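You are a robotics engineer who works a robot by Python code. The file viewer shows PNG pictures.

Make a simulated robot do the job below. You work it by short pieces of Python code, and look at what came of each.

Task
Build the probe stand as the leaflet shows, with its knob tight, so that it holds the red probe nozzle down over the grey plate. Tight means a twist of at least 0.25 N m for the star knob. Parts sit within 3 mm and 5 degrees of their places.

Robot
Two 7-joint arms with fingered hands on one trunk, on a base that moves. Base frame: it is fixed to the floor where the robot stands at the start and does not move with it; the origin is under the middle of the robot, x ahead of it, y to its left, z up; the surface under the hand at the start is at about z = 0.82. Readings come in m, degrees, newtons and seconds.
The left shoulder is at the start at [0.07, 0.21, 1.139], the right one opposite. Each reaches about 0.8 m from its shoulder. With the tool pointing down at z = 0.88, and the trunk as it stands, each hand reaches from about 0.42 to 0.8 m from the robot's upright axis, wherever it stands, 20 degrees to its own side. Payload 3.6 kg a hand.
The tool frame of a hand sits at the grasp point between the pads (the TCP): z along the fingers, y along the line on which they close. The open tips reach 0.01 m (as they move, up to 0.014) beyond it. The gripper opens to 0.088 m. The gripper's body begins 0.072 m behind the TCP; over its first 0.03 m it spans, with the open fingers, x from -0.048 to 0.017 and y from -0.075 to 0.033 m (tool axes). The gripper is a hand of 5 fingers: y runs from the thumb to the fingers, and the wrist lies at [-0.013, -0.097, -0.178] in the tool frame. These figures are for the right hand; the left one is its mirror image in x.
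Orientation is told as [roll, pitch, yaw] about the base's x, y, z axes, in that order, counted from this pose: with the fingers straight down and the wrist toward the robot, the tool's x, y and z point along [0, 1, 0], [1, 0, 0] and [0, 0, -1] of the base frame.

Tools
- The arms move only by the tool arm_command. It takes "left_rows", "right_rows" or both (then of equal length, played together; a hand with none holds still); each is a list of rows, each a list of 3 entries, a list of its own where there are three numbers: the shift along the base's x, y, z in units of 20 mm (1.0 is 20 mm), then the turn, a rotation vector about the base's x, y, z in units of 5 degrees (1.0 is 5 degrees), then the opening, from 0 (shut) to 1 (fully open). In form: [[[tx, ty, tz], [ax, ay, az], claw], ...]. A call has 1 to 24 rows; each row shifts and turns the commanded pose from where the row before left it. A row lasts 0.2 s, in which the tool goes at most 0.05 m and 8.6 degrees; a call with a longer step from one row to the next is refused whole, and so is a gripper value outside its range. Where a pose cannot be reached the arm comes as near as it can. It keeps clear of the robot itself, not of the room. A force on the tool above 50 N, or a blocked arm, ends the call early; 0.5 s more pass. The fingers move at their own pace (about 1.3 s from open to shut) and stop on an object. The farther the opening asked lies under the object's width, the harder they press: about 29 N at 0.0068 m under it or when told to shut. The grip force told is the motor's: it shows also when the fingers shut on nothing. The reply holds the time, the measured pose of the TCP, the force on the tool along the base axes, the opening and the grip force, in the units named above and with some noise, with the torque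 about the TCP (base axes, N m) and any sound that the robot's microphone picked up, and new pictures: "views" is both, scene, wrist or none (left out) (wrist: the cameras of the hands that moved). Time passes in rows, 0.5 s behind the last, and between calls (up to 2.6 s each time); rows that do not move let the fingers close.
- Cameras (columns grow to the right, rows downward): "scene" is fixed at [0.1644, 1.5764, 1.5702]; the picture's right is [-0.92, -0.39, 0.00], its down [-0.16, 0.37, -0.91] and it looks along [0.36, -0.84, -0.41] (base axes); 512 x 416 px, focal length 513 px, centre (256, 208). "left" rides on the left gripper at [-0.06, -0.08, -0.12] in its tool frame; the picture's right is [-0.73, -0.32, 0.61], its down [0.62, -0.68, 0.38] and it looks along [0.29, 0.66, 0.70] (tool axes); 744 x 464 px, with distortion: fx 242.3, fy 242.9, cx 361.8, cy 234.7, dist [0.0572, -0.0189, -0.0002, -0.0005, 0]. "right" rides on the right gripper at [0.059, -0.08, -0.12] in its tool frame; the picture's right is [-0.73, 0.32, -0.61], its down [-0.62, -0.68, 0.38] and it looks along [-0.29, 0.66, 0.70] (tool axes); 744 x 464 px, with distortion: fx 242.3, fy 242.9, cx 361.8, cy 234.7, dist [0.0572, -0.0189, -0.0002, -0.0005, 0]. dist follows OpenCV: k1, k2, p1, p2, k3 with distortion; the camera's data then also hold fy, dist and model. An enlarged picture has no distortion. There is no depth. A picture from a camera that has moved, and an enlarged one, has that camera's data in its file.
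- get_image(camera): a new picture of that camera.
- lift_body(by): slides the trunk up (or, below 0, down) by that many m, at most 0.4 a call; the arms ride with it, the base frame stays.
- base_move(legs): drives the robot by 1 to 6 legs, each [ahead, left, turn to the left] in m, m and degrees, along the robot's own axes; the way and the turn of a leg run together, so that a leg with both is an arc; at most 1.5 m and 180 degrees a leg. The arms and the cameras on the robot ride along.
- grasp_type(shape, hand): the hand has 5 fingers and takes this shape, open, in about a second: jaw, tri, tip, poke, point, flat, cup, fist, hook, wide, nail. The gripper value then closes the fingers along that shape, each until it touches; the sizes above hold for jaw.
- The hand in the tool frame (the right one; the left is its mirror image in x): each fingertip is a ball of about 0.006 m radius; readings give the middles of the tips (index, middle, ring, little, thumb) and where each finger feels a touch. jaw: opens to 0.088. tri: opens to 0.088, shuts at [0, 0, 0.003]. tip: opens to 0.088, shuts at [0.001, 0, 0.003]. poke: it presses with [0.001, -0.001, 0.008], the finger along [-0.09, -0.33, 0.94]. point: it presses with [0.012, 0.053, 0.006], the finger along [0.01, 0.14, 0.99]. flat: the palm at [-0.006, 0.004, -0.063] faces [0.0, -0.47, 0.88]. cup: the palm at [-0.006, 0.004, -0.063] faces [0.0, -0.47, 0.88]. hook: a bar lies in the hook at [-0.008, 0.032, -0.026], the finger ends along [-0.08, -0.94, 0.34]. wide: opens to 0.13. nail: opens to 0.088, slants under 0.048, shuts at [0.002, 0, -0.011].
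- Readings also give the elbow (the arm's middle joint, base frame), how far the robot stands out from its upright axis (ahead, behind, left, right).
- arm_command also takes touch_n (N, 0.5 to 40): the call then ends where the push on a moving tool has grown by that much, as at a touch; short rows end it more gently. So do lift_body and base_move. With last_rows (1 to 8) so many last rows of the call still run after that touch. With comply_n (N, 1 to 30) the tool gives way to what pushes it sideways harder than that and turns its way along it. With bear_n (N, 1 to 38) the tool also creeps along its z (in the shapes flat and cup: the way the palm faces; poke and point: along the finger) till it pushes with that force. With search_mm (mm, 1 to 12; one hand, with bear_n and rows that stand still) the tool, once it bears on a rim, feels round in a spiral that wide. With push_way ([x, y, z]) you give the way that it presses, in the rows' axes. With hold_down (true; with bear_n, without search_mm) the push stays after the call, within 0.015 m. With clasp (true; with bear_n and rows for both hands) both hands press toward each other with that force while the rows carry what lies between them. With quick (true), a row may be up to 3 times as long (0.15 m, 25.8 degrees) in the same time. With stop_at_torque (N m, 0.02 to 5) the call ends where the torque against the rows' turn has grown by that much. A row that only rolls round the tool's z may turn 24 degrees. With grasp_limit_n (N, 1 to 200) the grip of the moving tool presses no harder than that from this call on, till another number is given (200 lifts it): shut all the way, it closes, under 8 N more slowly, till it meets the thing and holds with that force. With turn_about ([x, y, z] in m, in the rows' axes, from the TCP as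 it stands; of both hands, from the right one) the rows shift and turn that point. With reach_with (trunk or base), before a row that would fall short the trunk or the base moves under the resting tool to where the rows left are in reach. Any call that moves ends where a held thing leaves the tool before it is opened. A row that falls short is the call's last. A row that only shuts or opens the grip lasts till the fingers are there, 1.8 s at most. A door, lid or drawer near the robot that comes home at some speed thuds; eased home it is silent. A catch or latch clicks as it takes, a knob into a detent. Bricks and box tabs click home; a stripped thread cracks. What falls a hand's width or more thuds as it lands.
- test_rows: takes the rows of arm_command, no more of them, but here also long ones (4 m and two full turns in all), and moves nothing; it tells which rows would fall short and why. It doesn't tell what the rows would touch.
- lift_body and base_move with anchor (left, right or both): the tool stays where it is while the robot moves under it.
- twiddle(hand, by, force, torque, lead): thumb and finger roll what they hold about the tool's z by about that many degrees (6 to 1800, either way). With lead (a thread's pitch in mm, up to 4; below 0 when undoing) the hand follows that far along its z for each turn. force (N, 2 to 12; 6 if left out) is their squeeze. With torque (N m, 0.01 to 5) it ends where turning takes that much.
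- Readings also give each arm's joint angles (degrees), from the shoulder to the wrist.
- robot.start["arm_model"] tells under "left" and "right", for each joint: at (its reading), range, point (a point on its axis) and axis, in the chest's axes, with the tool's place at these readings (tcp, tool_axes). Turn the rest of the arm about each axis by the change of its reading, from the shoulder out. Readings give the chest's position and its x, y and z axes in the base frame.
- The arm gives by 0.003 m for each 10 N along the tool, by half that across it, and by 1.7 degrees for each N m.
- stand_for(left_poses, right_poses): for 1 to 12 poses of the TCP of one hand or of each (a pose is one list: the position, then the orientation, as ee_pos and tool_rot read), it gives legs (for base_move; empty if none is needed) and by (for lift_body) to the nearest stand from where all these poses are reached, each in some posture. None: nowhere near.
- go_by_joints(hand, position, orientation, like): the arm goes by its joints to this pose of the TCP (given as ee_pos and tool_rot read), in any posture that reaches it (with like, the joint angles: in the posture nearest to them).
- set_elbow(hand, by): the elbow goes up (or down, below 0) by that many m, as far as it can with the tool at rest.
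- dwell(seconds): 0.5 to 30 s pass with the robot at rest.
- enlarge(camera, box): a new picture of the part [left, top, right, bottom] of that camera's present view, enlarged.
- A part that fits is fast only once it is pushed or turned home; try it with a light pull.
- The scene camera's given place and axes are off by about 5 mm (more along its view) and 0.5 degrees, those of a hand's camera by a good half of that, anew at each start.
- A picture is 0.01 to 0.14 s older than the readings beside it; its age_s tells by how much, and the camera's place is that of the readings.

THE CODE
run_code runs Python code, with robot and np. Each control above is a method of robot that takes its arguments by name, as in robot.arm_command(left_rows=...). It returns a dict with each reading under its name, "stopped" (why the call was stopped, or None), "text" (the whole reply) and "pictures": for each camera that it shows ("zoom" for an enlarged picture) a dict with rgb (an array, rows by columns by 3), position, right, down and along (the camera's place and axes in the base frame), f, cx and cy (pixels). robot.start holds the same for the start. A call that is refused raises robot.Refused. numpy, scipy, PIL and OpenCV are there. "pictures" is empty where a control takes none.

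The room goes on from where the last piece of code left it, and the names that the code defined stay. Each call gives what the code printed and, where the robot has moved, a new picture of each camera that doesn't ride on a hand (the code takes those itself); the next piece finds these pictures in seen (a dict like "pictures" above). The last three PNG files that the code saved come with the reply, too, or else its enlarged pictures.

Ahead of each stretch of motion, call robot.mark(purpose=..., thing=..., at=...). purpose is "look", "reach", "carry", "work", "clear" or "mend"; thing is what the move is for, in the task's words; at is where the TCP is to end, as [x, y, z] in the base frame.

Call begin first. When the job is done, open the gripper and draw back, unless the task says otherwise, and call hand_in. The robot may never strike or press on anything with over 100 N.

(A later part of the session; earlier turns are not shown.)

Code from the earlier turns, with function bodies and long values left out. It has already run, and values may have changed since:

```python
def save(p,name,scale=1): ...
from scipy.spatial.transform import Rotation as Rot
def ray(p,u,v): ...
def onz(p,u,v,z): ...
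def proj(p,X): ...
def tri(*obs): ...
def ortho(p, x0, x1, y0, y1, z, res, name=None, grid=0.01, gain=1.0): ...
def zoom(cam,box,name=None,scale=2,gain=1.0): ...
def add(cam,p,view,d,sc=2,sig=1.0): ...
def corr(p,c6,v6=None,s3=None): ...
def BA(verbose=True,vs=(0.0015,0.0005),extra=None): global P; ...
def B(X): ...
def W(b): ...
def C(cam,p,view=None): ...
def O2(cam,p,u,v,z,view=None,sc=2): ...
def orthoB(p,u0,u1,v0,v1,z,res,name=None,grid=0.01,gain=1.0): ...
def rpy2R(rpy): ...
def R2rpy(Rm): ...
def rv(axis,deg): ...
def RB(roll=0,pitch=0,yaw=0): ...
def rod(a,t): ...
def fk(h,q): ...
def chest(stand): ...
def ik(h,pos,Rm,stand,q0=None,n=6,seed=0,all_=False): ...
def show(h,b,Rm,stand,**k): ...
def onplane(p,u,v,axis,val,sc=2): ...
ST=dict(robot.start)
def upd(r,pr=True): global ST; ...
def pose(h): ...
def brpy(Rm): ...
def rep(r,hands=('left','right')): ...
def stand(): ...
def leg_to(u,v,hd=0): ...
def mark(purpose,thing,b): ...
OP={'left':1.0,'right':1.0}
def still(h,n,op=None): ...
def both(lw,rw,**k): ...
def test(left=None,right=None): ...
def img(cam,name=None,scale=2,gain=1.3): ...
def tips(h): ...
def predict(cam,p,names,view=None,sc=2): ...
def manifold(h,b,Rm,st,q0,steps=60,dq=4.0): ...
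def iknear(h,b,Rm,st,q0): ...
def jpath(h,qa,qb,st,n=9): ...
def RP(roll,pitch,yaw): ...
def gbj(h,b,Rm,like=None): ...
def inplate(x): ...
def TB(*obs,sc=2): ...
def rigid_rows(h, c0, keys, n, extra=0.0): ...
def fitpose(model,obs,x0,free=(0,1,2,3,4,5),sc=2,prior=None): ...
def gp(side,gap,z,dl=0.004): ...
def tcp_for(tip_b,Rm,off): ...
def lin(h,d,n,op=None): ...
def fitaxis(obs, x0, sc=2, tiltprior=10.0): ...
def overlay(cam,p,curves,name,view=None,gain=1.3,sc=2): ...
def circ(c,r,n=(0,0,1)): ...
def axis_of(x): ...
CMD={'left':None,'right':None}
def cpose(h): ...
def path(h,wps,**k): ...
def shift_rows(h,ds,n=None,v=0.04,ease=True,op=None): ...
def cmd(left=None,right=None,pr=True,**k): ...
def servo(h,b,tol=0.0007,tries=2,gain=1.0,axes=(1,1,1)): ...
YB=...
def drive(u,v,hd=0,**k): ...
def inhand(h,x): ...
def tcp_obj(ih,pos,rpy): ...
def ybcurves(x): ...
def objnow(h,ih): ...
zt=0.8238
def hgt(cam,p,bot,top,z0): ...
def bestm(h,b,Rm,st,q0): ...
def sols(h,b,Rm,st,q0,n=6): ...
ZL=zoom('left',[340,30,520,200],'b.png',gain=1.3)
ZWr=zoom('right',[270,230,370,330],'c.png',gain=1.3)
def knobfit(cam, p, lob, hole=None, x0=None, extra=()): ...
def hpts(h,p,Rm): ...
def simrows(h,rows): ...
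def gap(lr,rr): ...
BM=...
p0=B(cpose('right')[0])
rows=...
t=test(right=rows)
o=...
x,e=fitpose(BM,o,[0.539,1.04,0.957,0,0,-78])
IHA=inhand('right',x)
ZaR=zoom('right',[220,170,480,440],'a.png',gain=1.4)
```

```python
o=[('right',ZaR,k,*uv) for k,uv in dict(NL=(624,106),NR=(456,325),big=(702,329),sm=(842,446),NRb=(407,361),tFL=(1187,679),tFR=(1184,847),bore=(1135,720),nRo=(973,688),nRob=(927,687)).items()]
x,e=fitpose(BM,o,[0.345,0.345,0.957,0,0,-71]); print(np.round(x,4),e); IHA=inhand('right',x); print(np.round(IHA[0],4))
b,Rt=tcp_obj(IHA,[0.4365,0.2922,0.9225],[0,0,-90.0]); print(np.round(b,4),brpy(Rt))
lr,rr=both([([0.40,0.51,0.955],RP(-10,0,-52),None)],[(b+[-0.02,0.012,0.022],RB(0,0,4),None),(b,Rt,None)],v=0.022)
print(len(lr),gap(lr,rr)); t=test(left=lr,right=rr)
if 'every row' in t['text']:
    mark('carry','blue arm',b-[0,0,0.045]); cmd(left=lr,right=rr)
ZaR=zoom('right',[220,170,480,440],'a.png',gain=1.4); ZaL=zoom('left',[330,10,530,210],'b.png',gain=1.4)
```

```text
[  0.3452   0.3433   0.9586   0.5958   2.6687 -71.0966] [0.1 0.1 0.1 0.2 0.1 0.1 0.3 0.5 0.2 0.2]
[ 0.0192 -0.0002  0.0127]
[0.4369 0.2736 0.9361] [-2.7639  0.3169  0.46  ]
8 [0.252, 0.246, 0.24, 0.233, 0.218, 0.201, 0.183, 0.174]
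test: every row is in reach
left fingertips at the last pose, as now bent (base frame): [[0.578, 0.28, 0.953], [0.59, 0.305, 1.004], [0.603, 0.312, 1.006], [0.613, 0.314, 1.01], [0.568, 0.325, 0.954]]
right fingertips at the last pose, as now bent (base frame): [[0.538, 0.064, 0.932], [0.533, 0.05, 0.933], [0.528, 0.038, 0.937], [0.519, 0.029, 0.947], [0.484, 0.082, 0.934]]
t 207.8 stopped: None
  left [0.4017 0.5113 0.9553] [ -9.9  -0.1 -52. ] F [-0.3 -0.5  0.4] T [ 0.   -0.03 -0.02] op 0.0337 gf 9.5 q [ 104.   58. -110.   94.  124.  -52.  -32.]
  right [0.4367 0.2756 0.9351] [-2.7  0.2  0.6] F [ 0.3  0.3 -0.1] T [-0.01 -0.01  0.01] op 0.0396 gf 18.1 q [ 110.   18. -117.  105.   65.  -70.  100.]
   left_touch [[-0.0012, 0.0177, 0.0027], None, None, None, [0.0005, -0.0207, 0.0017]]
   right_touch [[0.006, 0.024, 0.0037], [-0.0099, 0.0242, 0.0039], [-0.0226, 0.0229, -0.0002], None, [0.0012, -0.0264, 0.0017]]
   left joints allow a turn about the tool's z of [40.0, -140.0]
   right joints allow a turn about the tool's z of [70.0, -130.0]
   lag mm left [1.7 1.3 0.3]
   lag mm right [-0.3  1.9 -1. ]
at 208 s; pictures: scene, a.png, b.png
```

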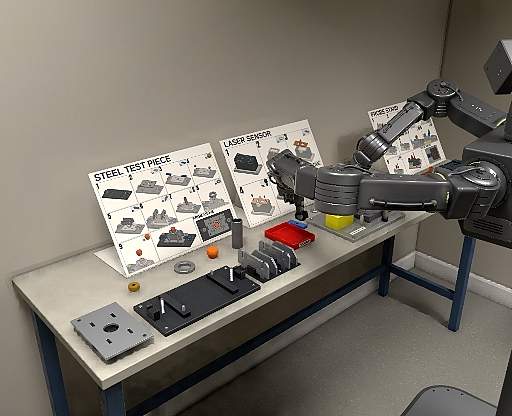

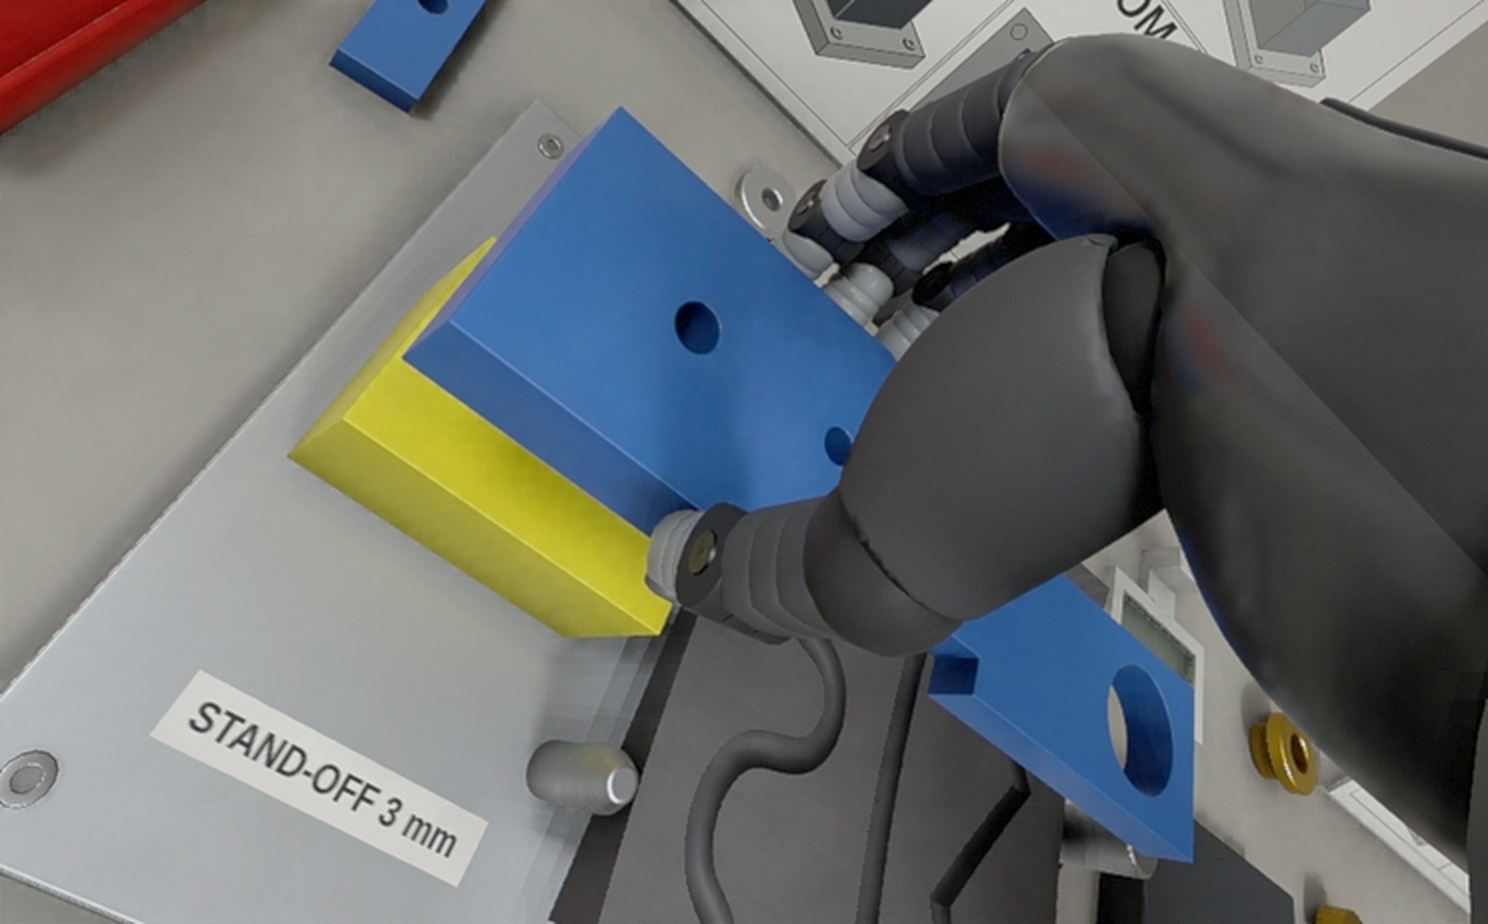

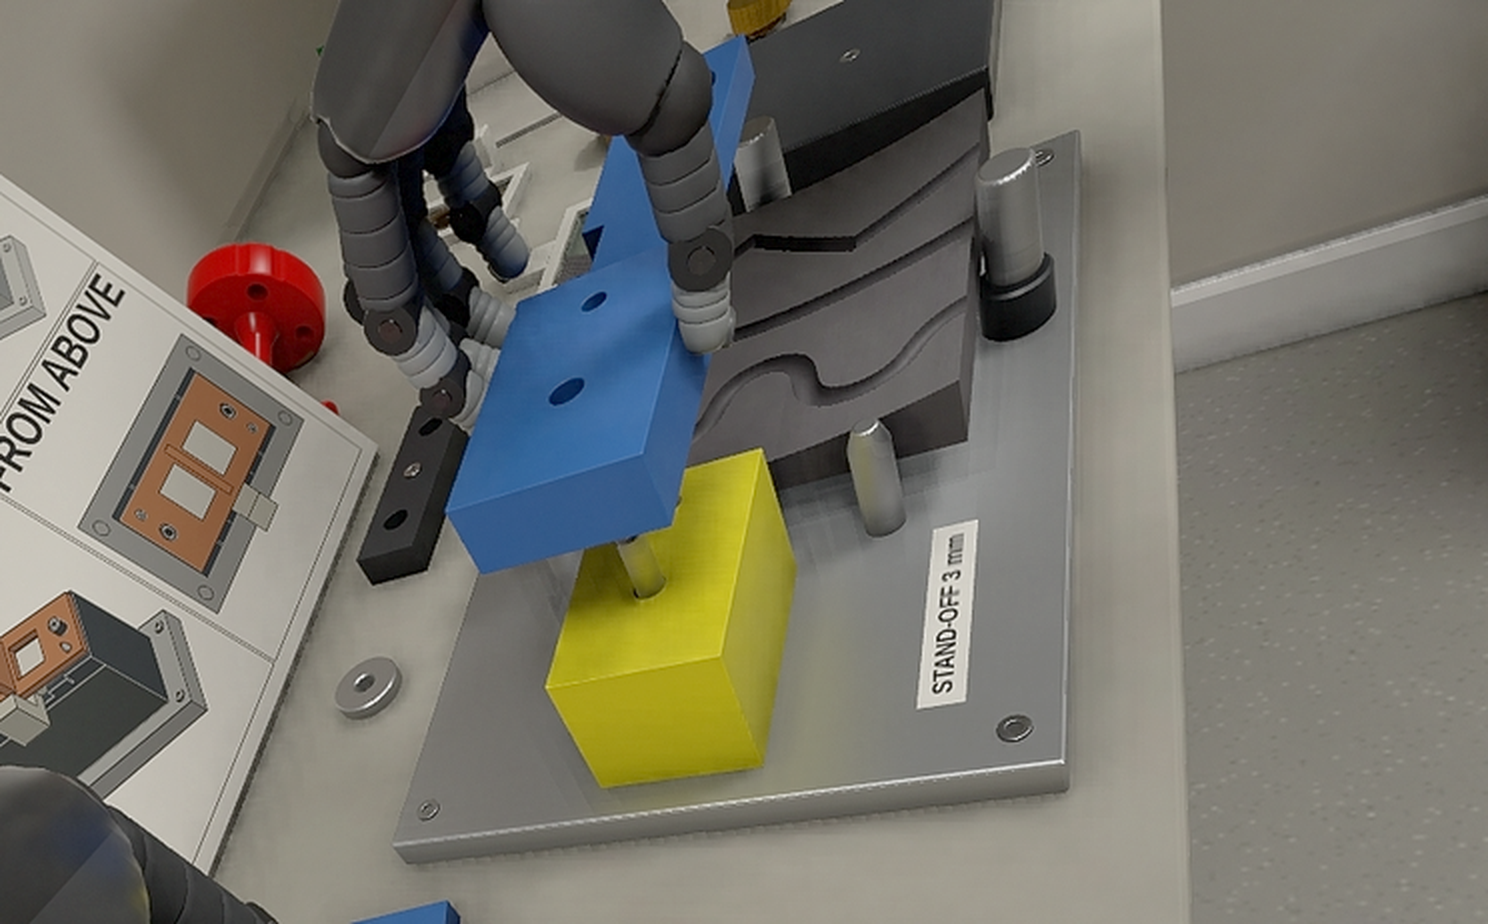

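```python
def ob(cam,p,d): return [(cam,p,k,*uv) for k,uv in d.items()]
aR=ob('right',ZaR,dict(NL=(622,107),NR=(450,321),big=(698,327),sm=(838,446),NRb=(402,357),tFL=(1194,690),tFR=(1192,862),bore=(1139,730),nRo=(974,694),nRob=(929,693)))
aL=ob('left',ZaL,dict(NL=(446,513),NR=(642,451),NLb=(481,573),NRb=(671,525),big=(567,391),sm=(594,301),FL=(519,303),tFR=(743,37)))
yR=ob('right',ZaR,dict(A=(494,237),D=(344,419),Db=(288,456),Cb=(566,637),C=(661,635)))
yL=ob('left',ZaL,dict(A=(547,686),D=(721,656),Ab=(604,788),Db=(762,767),C=(762,449),Cb=(797,566),big=(648,583)))
for n,a_,y_ in(('R',aR,yR),('L',aL,yL),('both',aR+aL,yR+yL)):
    xa,e=fitpose(BM,a_,[0.436,0.293,0.922,0,0,-90]); xy,e2=fitpose(YB,y_,[0.436,0.285,0.835,0,0,90],free=(0,1,2,5))
    Ry=Rot.from_euler('xyz',xy[3:],degrees=True).as_matrix()
    print(n,'arm',np.round(xa,4),e.max(),'| block hole',np.round(xy[:3]+Ry@YB['big'],4),round(xy[5],2),e2.max())
for k in('NL','NR','NRb','big','sm'): print(k,TB(*[(c,p,u,v) for c,p,kk,u,v in aR+aL if kk==k]))
for k in('A','D','Db','C','Cb'): print(k,TB(*[(c,p,u,v) for c,p,kk,u,v in yR+yL if kk==k]))
```

```text
R arm [  0.4367   0.2939   0.9202  -0.2646  -0.8181 -90.7292] 0.6 | block hole [0.4377 0.2907 0.8774] 89.58 0.4
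L arm [  0.4374   0.2941   0.922   -0.3636  -0.415  -90.4788] 0.4 | block hole [0.4387 0.2914 0.8787] 89.56 1.1
both arm [  0.4366   0.2944   0.9218  -0.2942  -0.3451 -90.6383] 1.3 | block hole [0.4383 0.2909 0.8781] 89.53 1.5
NL (array([0.4624, 0.3259, 0.9399]), [0.7, 0.7])
NR (array([0.4119, 0.3267, 0.9414]), [0.8, 0.8])
NRb (array([0.412 , 0.3266, 0.9217]), [0.7, 0.7])
big (array([0.4366, 0.2948, 0.9414]), [0.8, 0.8])
sm (array([0.4359, 0.2611, 0.9421]), [0.9, 0.9])
A (array([0.4631, 0.323 , 0.8784]), [0.8, 0.8])
D (array([0.4136, 0.3233, 0.8776]), [0.7, 0.7])
Db (array([0.4139, 0.3236, 0.8343]), [0.9, 0.9])
C (array([0.413 , 0.2431, 0.8777]), [0.7, 0.7])
Cb (array([0.4127, 0.2445, 0.836 ]), [0.6, 0.6])
at 208 s; pictures: none, as the robot has not moved
```

```python
rows=lin('right',[0.001,-0.0036,-0.001],1); rows[0][1]=[0,0,0.08]
rows+=lin('right',[0,0,-0.002],1)+lin('right',[0,0,-0.044],10)
r=cmd(right=rows,touch_n=4)
ZaL=zoom('left',[330,10,530,210],'b.png',gain=1.4)
```

```text
t 211.0 stopped: stopped in row 12 (right hand): the force on the tool changed by as much as was asked; the commanded pose now lies on the row's line, as far along as the tool got
  right [0.439  0.2722 0.8927] [-2.7  0.1  0.6] F [0.2 1.6 1.1] T [ 0.03  0.   -0.01] op 0.0393 gf 18.1 q [ 106.   17. -120.  104.   59.  -68.  103.]
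   left_touch [[0.0002, 0.0166, 0.0027], None, None, None, [0.0005, -0.021, 0.0017]]
   right_touch [[0.0064, 0.0236, 0.0041], [-0.009, 0.0228, 0.0028], [-0.0228, 0.0227, 0.0], None, [0.0007, -0.0271, 0.0022]]
   right joints allow a turn about the tool's z of [70.0, -50.0]
at 211 s; pictures: scene, b.png
```

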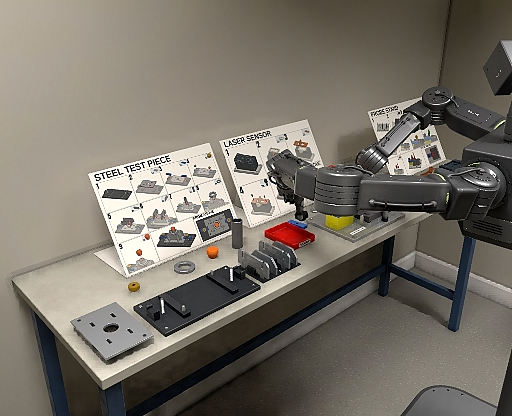

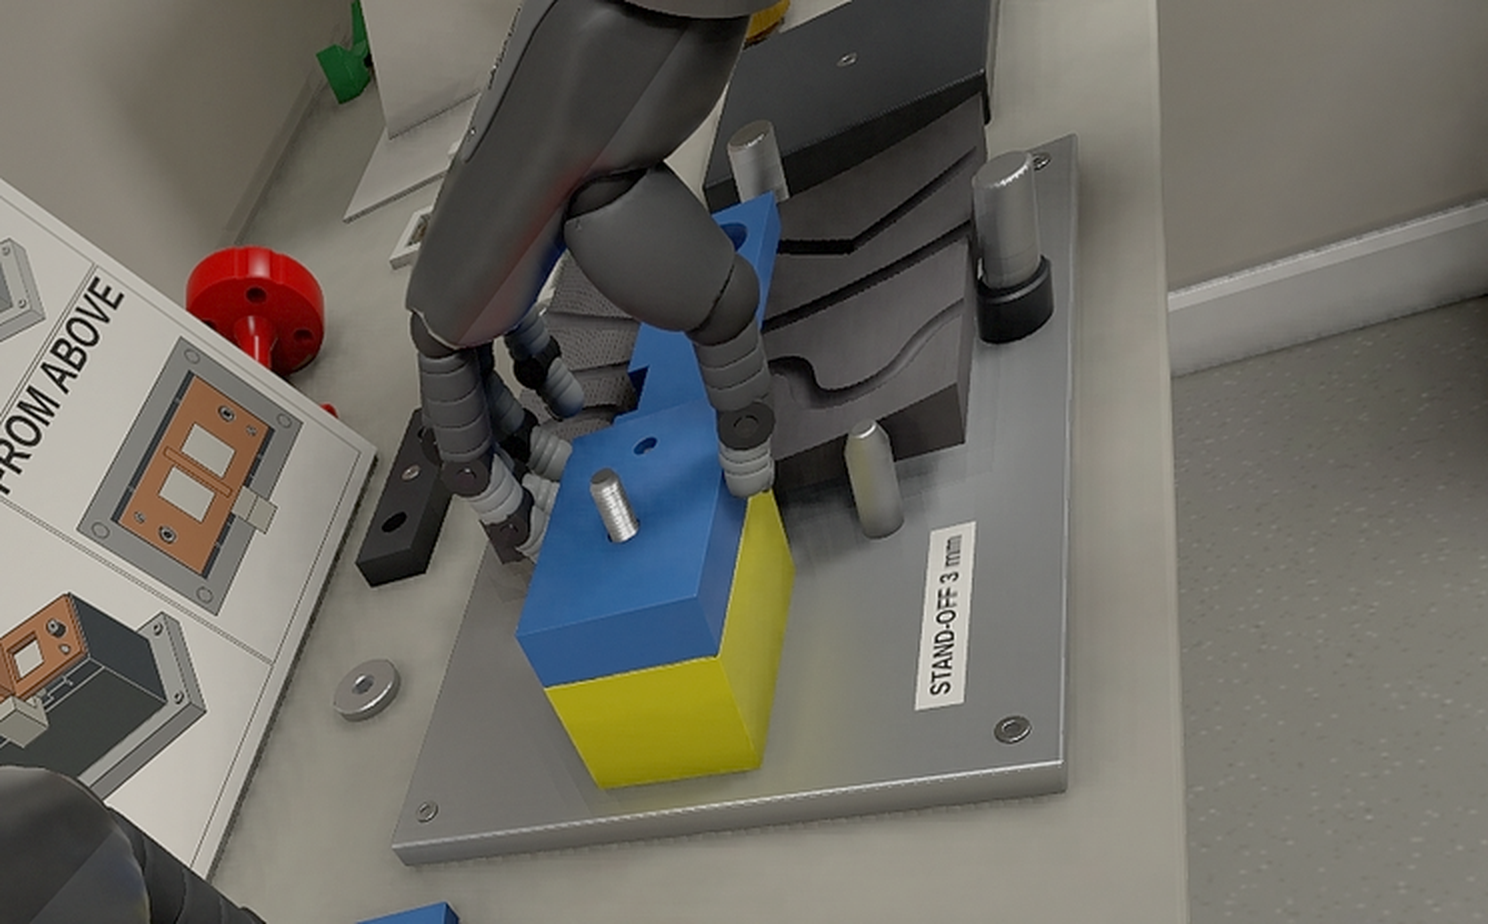

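```python
ZaR=zoom('right',[220,170,480,440],'a.png',gain=1.4)
c=img('left'); uv=proj(C('left',c),[W([0.79,-0.37,0.84])]); print(uv)
ZgL=zoom('left',[uv[0][0]-20,max(0,uv[0][1]-22),uv[0][0]+20,uv[0][1]+14],'b.png',gain=1.8)
```

```text
[[345.3781  25.7256]]
at 211 s; pictures: a.png, b.png
```

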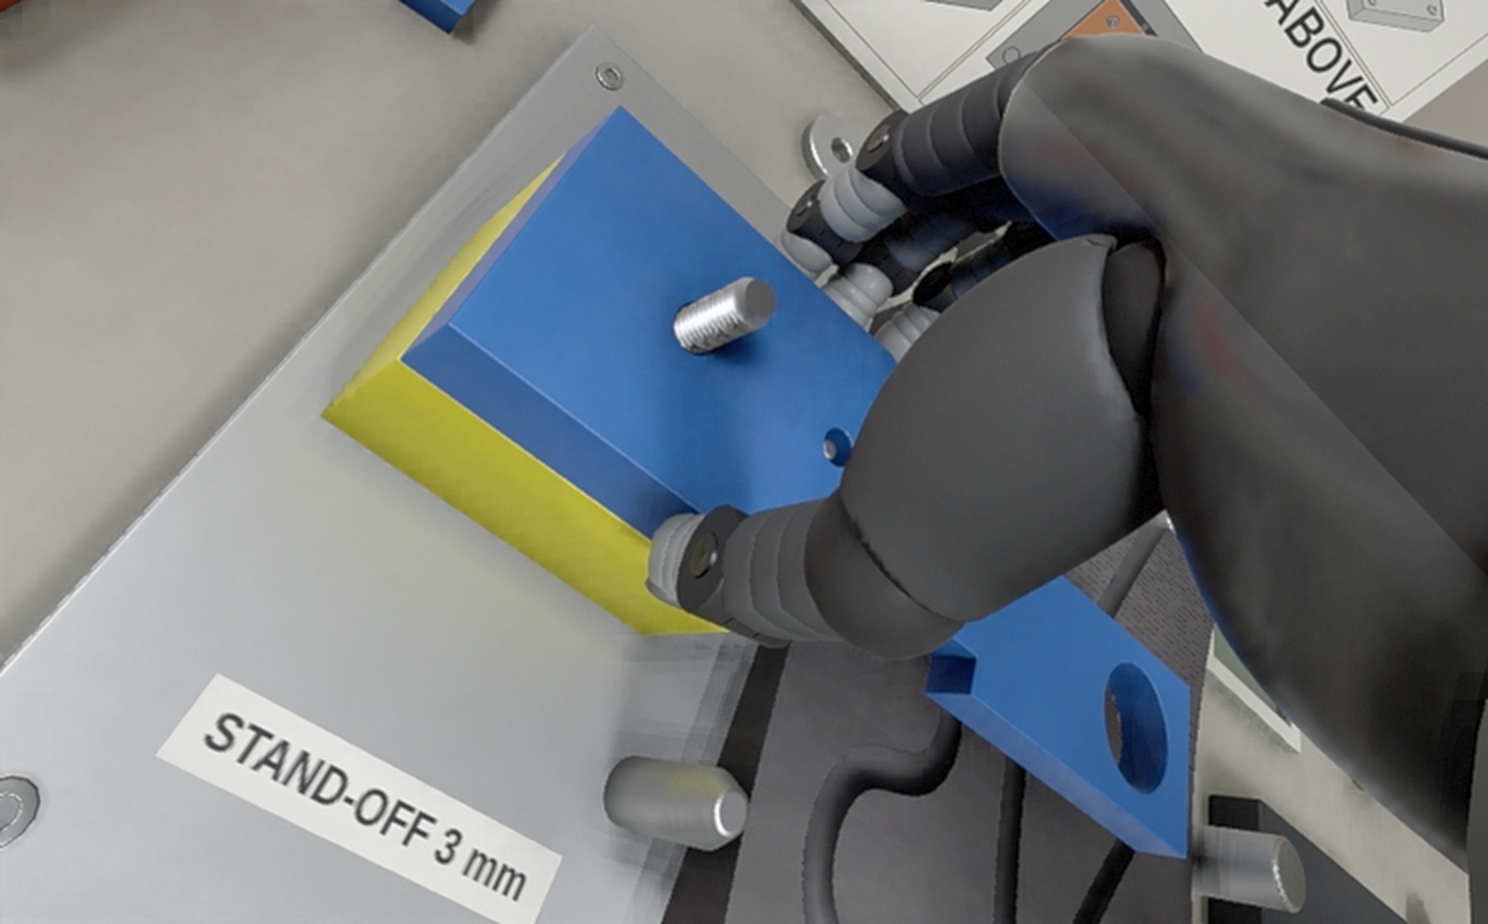

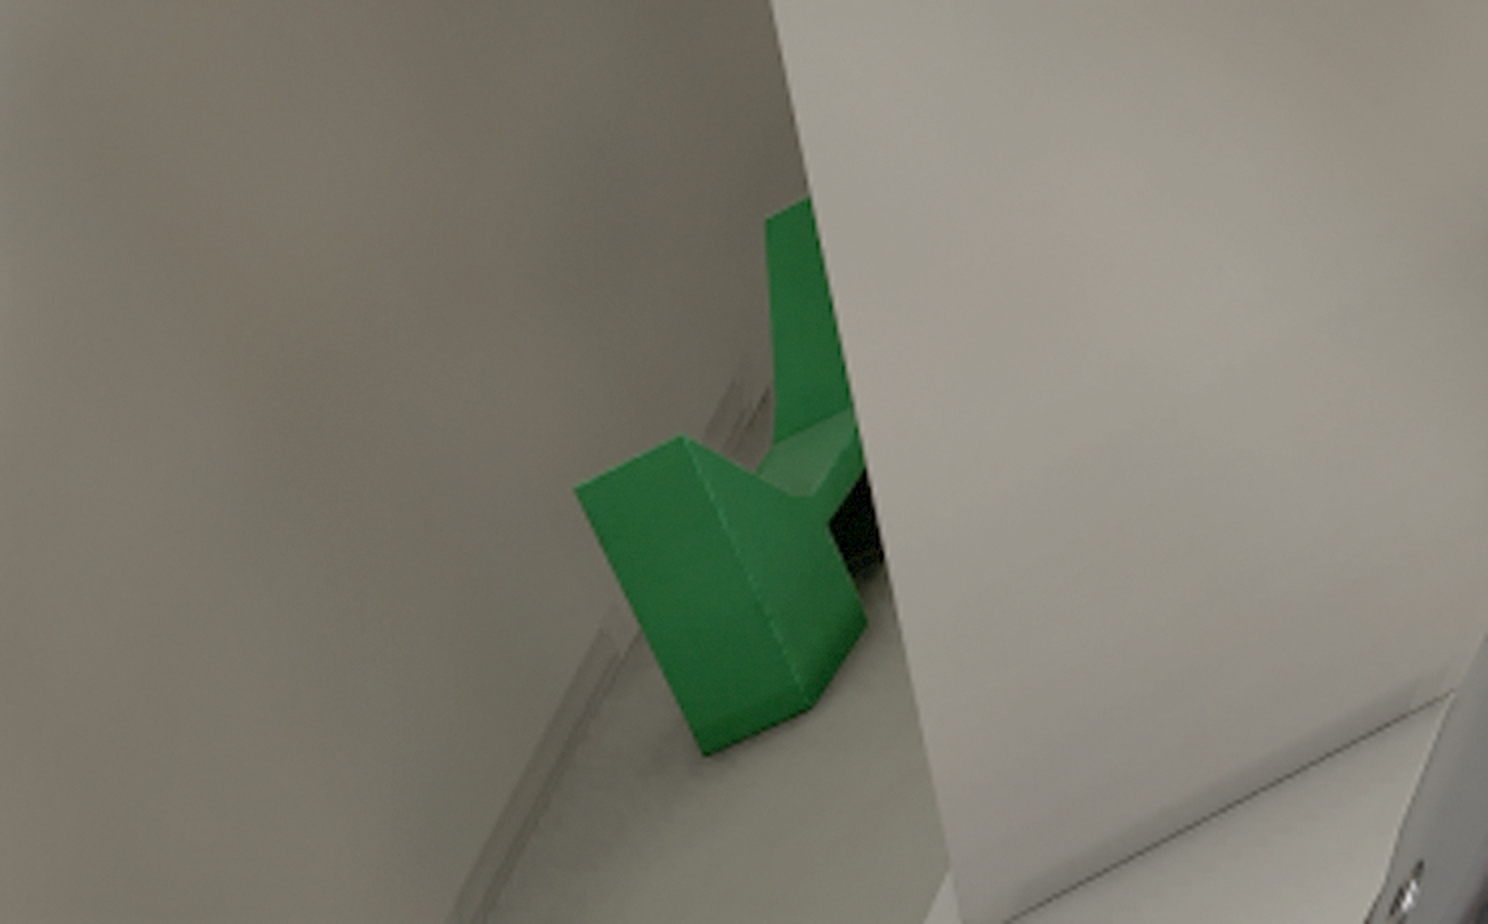

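```python
aR=ob('right',ZaR,dict(NL=(622,106),NR=(450,324),sm=(837,447),NRb=(401,360),tFL=(1190,688),tFR=(1186,858),bore=(1136,727),nRo=(972,694),nRob=(926,693)))
aL=ob('left',ZaL,dict(NL=(515,636),NR=(696,595),NLb=(546,687),NRb=(720,656),sm=(645,445),FL=(572,439),tFR=(773,192)))
for n,a_ in(('R',aR),('L',aL),('both',aR+aL)):
    xa,e=fitpose(BM,a_,[0.436,0.293,0.88,0,0,-90]); Ra=Rot.from_euler('xyz',xa[3:],degrees=True).as_matrix(); print(n,np.round(xa,4),e.max(),'bore',np.round(xa[:3]+Ra@BM['bore'],4))
print('stud top',TB(('right',ZaR,760,299),('left',ZaL,603,476)),'screwBL',TB(('right',ZaR,609,76),('left',ZaL,427,811)),'pinLF',TB(('right',ZaR,733,813),('left',ZaL,866,429)),'pinR',TB(('right',ZaR,1288,873),('left',ZaL,750,134)))
print('L-only screws',[np.round(O2('left',ZaL,*uv,0.8359),4) for uv in[(427,811),(1012,729),(1040,160)]])
for n,bt,tp in [('near back',(706,756),(575,489)),('near front',(811,705),(684,436)),('leg inner',(866,622),(828,522))]: print(n,*hgt('left',ZgL,bt,tp,zt))
print(O2('left',ZgL,766,218,0.8238+0.043), O2('left',ZgL,775,445,0.8238+0.02))
```

```text
R [  0.4377   0.2903   0.8772   0.2112  -0.2563 -90.3899] 0.3 bore [0.4367 0.1498 0.8893]
L [  0.4384   0.2926   0.8798   0.0783   0.1525 -89.9729] 0.6 bore [0.4385 0.152  0.8909]
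both [  0.4385   0.2904   0.8778   0.1385  -0.0768 -90.4819] 1.8 bore [0.4373 0.1499 0.8895]
stud top (array([0.438 , 0.2905, 0.9143]), [1.0, 1.0]) screwBL (array([0.5272, 0.3221, 0.8334]), [1.1, 1.1]) pinLF (array([0.3871, 0.2309, 0.8669]), [0.7, 0.7]) pinR (array([0.4393, 0.0599, 0.8784]), [1.2, 1.2])
L-only screws [array([0.5265, 0.3236, 0.8359]), array([0.35  , 0.3237, 0.8359]), array([0.3496, 0.0638, 0.8359])]
near back [ 0.8091 -0.3727  0.8238] [ 0.8092 -0.3726  0.8567]
near front [ 0.7909 -0.3704  0.8238] [ 0.7909 -0.3705  0.8563]
leg inner [ 0.7878 -0.3889  0.8238] [ 0.787  -0.3894  0.8355]
[ 0.7777 -0.3906  0.8668] [ 0.793  -0.397   0.8438]
at 211 s; pictures: none, as the robot has not moved
```

```python
WS=np.array([0.5793,0.246,0.8297])
print('washer',TB(('right',ZWr,1030,682),('left',ZaL,364,684)), TB(('right',ZWr,1030,682),('left',ZL,384,683)))
for uv in [(1084,700),(1030,614),(975,670),(1040,752)]: print(round(np.linalg.norm((O2('right',ZWr,*uv,0.829)-O2('right',ZWr,1030,682,0.829))),4),end=' ')
qR=np.array(ST['right_joint angles'])
for yw in(55,65,75,85): print(yw,bestm('right',[0.579,0.246,0.825],RB(0,0,yw),stand(),np.array([81,16,-104,39,128,-46,-53.])))
```

```text
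washer (array([0.5815, 0.2463, 0.8278]), [1.1, 1.1]) (array([0.5814, 0.2462, 0.8281]), [1.2, 1.2])
0.0137 0.0142 0.0135 0.0136 55 (41, [79, 18, -98, 49, 106, -40, -26], [0.29, 0.01, 1.08])
65 (36, [81, 14, -103, 40, 124, -45, -48], [0.3, 0.03, 1.08])
75 (21, [79, 7, -102, 23, 134, -56, -68], [0.29, 0.07, 1.07])
85 None
at 211 s; pictures: none, as the robot has not moved
```

```python
WS=np.array([0.5805,0.2462,0.8288])
p0=B(pose('right')[0]); CMD['right']=None
mark('clear','blue arm',p0+[0,0,0.05])
cmd(right=still('right',1,0.7)+path('right',[(p0+[0,0,0.042],None,0.7)],v=0.03,op0=0.7,n=2),pr=False)
mark('reach','washer',WS)
rows=path('right',[([0.48,0.262,0.945],RB(0,0,25),0.7),([0.565,0.246,0.905],RB(0,0,68),0.7)],v=0.035)
t=test(right=rows)
if 'every row' in t['text']:
    cmd(right=rows); upd(robot.grasp_type(shape='nail',hand='right')); OP['right']=1.0
    rows=path('right',[(WS+[0,0,0.022],RB(0,0,68),0.44)],n=4)
    cmd(right=rows+still('right',1,0.44),touch_n=4)
    print(ST['right_fingertips'])
ZwR=zoom('right',[300,230,440,360],'a.png',gain=1.4); ZwL=zoom('left',[335,110,415,190],'b.png',gain=1.4)
```

```text
test: every row is in reach
right fingertips at the last pose, as now bent (base frame): [[0.638, 0.02, 0.901], [0.649, 0.009, 0.902], [0.658, 0.0, 0.905], [0.667, -0.008, 0.916], [0.588, -0.036, 0.904]]
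t 216.1 stopped: None
  right [0.5638 0.2442 0.9058] [ 0.   0.4 68.4] F [ 0.9  0.1 -0.1] T [-0.02 -0.02 -0.01] op 0.0625 gf 0.0 q [ 88.  22. -97.  57. 113. -51. -36.]
   left_touch [[-0.0002, 0.0176, 0.0033], None, None, None, [0.0007, -0.0211, 0.0017]]
   right joints allow a turn about the tool's z of [130.0, -20.0]
   lag mm right [-1.2 -1.8  0.8]
t 217.0 stopped: None
  left [0.4014 0.5107 0.9554] [-10.   -0.1 -52. ] F [ 0.1 -0.4 -0.1] T [ 0.02  0.01 -0.03] op 0.0332 gf 9.5 q [ 104.   58. -110.   94.  124.  -52.  -32.]
  right [0.5641 0.244  0.9059] [-0.1  0.6 68. ] F [ 0.3 -0.3  0.2] T [-0.02 -0.01  0.02] op 0.0879 gf 0.1 q [ 88.  22. -97.  57. 113. -50. -36.]
   left_touch [[0.0, 0.0169, 0.0032], None, None, None, [0.0014, -0.0206, 0.002]]
t 220.1 stopped: None
  right [0.5815 0.2455 0.8502] [-0.1  0.6 68. ] F [ 0.7 -0.3 -0.8] T [-0.01  0.01 -0.01] op 0.0401 gf 0.1 q [ 80.  16. -93.  43. 114. -50. -46.]
   left_touch [[0.0003, 0.0167, 0.0029], None, None, None, [0.0011, -0.0209, 0.0022]]
   right joints allow a turn about the tool's z of [30.0, -10.0]
   lag mm right [ 1.  -0.7 -0.6]
[[0.0008, 0.0253, -0.0111], [-0.0086, -0.0026, -0.0406], [-0.021, -0.0063, -0.0459], [-0.0314, -0.0071, -0.0514], [0.0009, -0.0256, -0.0116]]
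at 220 s; pictures: scene, a.png, b.png
```

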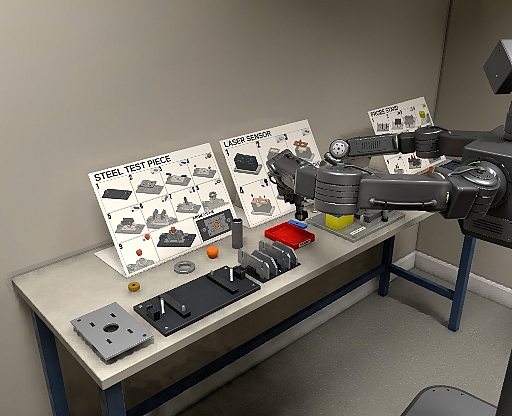

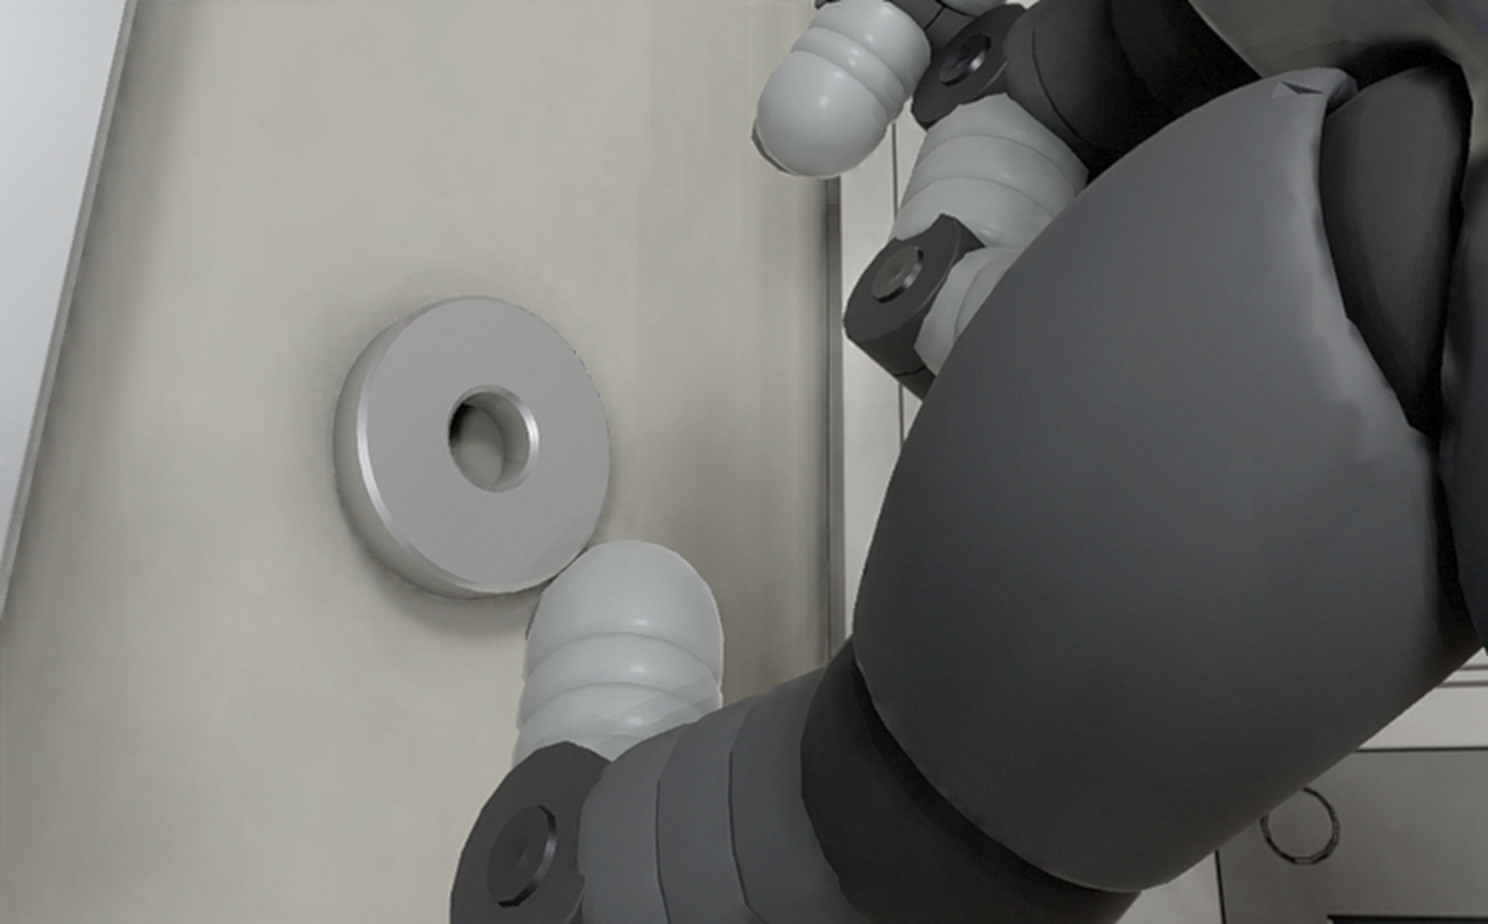

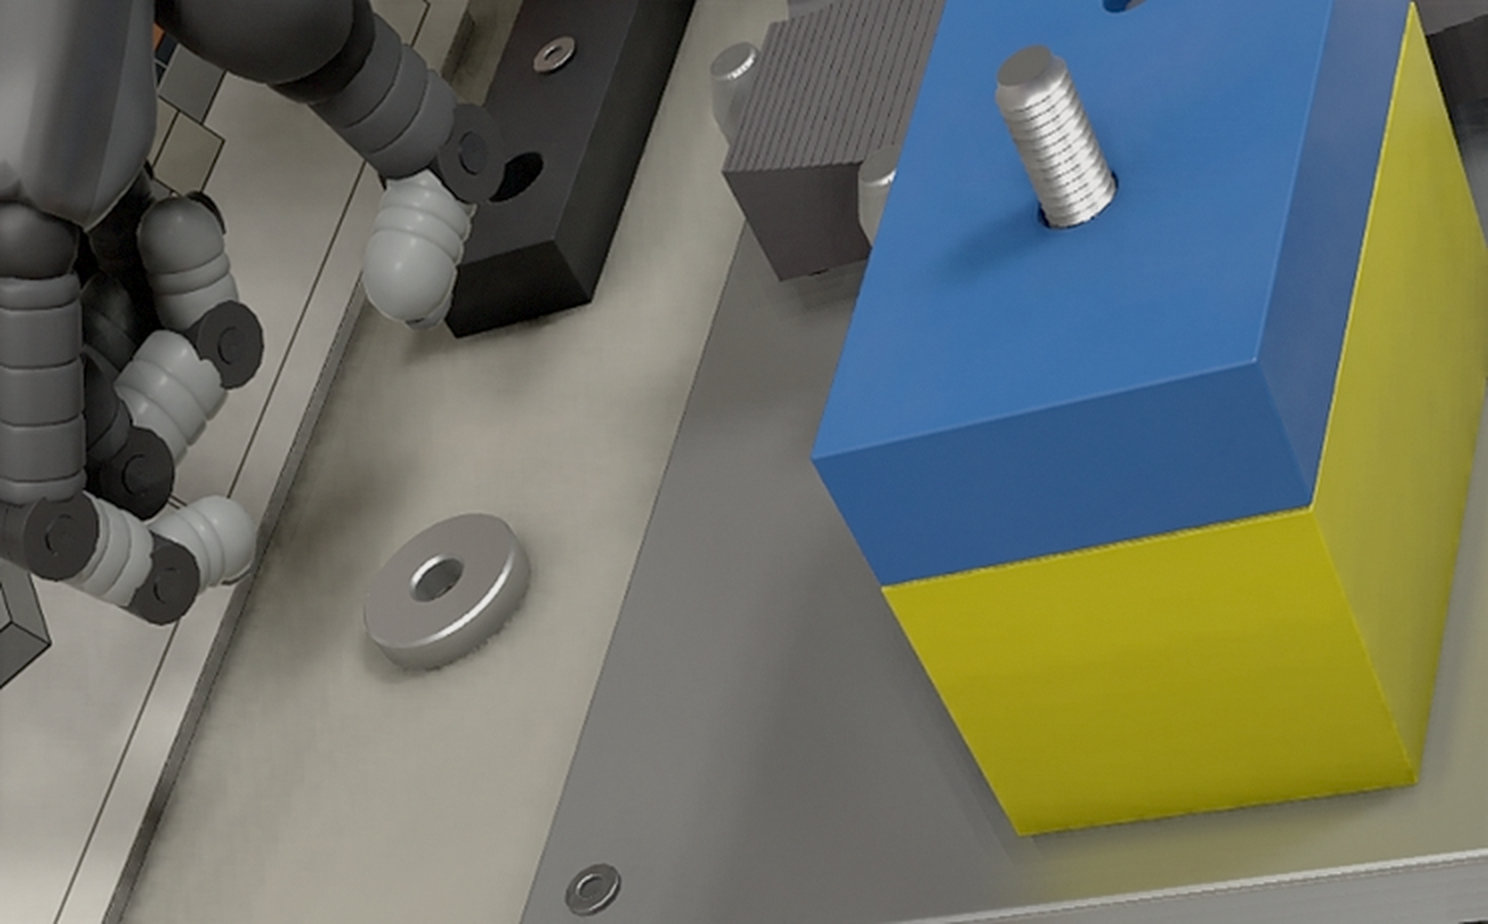

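```python
X,e=TB(('right',ZwR,494,438),('left',ZwL,436,578)); print(X,e)
for z in(0.8278,0.829): 
    c0=O2('right',ZwR,494,438,z); print(np.round(c0,4),[round(np.linalg.norm(O2('right',ZwR,*uv,z)-c0),4) for uv in[(610,450),(475,297),(357,430),(500,590)]])
print(hgt('left',ZwL,(466,657),(452,636),zt))
tp=tips('right'); print(np.round(tp[[0,4]],4),np.round(tp[[0,4]].mean(0),4))
print('seen tips',TB(('right',ZwR,820,112),('left',ZwL,215,538)),TB(('right',ZwR,625,635),('left',ZwL,408,275)))
print('stud',O2('left',ZwL,1025,66,0.915))
```

```text
[0.5825 0.2457 0.8273] [1.3, 1.3]
[0.5807 0.245  0.8278] [np.float64(0.0135), np.float64(0.0138), np.float64(0.0145), np.float64(0.014)]
[0.58   0.2446 0.829 ] [np.float64(0.0134), np.float64(0.0137), np.float64(0.0144), np.float64(0.0139)]
(array([0.5755, 0.2606, 0.8238]), array([0.5754, 0.2605, 0.8284]))
[[0.5902 0.2694 0.861 ]
 [0.5711 0.2222 0.8621]] [0.5807 0.2458 0.8615]
seen tips (array([0.5923, 0.2701, 0.8637]), [1.2, 1.2]) (array([0.5729, 0.2212, 0.8644]), [1.1, 1.1])
stud [0.4392 0.2905 0.915 ]
at 220 s; pictures: none, as the robot has not moved
```

```python
mark('reach','washer',[0.5812,0.245,0.8185])
r=cmd(right=lin('right',[-0.0003,-0.0008,-0.026],6),touch_n=3)
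r=cmd(right=still('right',3),bear_n=3)
r=cmd(right=still('right',1,0.0)+still('right',2,0.0),bear_n=3,grasp_limit_n=5)
print(ST['right_fingertips'])
ZwR=zoom('right',[300,230,440,360],'a.png',gain=1.4); ZwL=zoom('left',[335,110,415,190],'b.png',gain=1.4)
```

```text
t 222.6 stopped: None
  right [0.5806 0.244  0.8235] [-0.1  0.6 68. ] F [ 0.8  0.4 -0.9] T [ 0.03 -0.03  0.01] op 0.0401 gf 0.0 q [ 77.  15. -92.  40. 113. -49. -49.]
   left_touch [[0.0006, 0.0174, 0.0023], None, None, None, [0.0, -0.0214, 0.0015]]
   right joints allow a turn about the tool's z of [20.0, -10.0]
   lag mm right [ 0.4 -1.4 -1.3]
t 223.5 stopped: None
  right [0.5791 0.2429 0.8212] [-0.1  0.6 68. ] F [-0.2 -0.6 -0.6] T [-0.01 -0.01  0.01] op 0.0401 gf 0.1 q [ 77.  14. -92.  40. 113. -49. -49.]
   left_mean force [0.21, -0.01, -0.29]
   left_touch [[0.0005, 0.0162, 0.003], None, None, None, [0.0016, -0.0216, 0.0024]]
   right_mean force [0.07, -0.07, -0.06]
   right joints allow a turn about the tool's z of [20.0, -10.0]
t 228.0 stopped: stopped in row 2 (right hand): the held thing left the tool; the commanded pose is now the measured one
  right [0.5799 0.2443 0.8219] [-0.1  0.6 68. ] F [-0.5 -0.6  0. ] T [-0.01 -0.01  0.02] op 0.0008 gf 4.0 q [ 77.  14. -92.  39. 113. -49. -49.]
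   left_mean force [-0.17, 0.44, -1.4]
   left_touch [[0.0002, 0.0174, 0.0024], None, None, None, [0.0008, -0.021, 0.0027]]
   right_mean force [0.75, 0.22, 0.38]
   right joints allow a turn about the tool's z of [20.0, -10.0]
[[0.0026, 0.0056, -0.0115], [-0.0065, -0.0029, -0.0444], [-0.021, -0.0058, -0.0519], [-0.0303, -0.0056, -0.0558], [0.0018, -0.0037, -0.0135]]
at 228 s; pictures: scene, a.png, b.png
```

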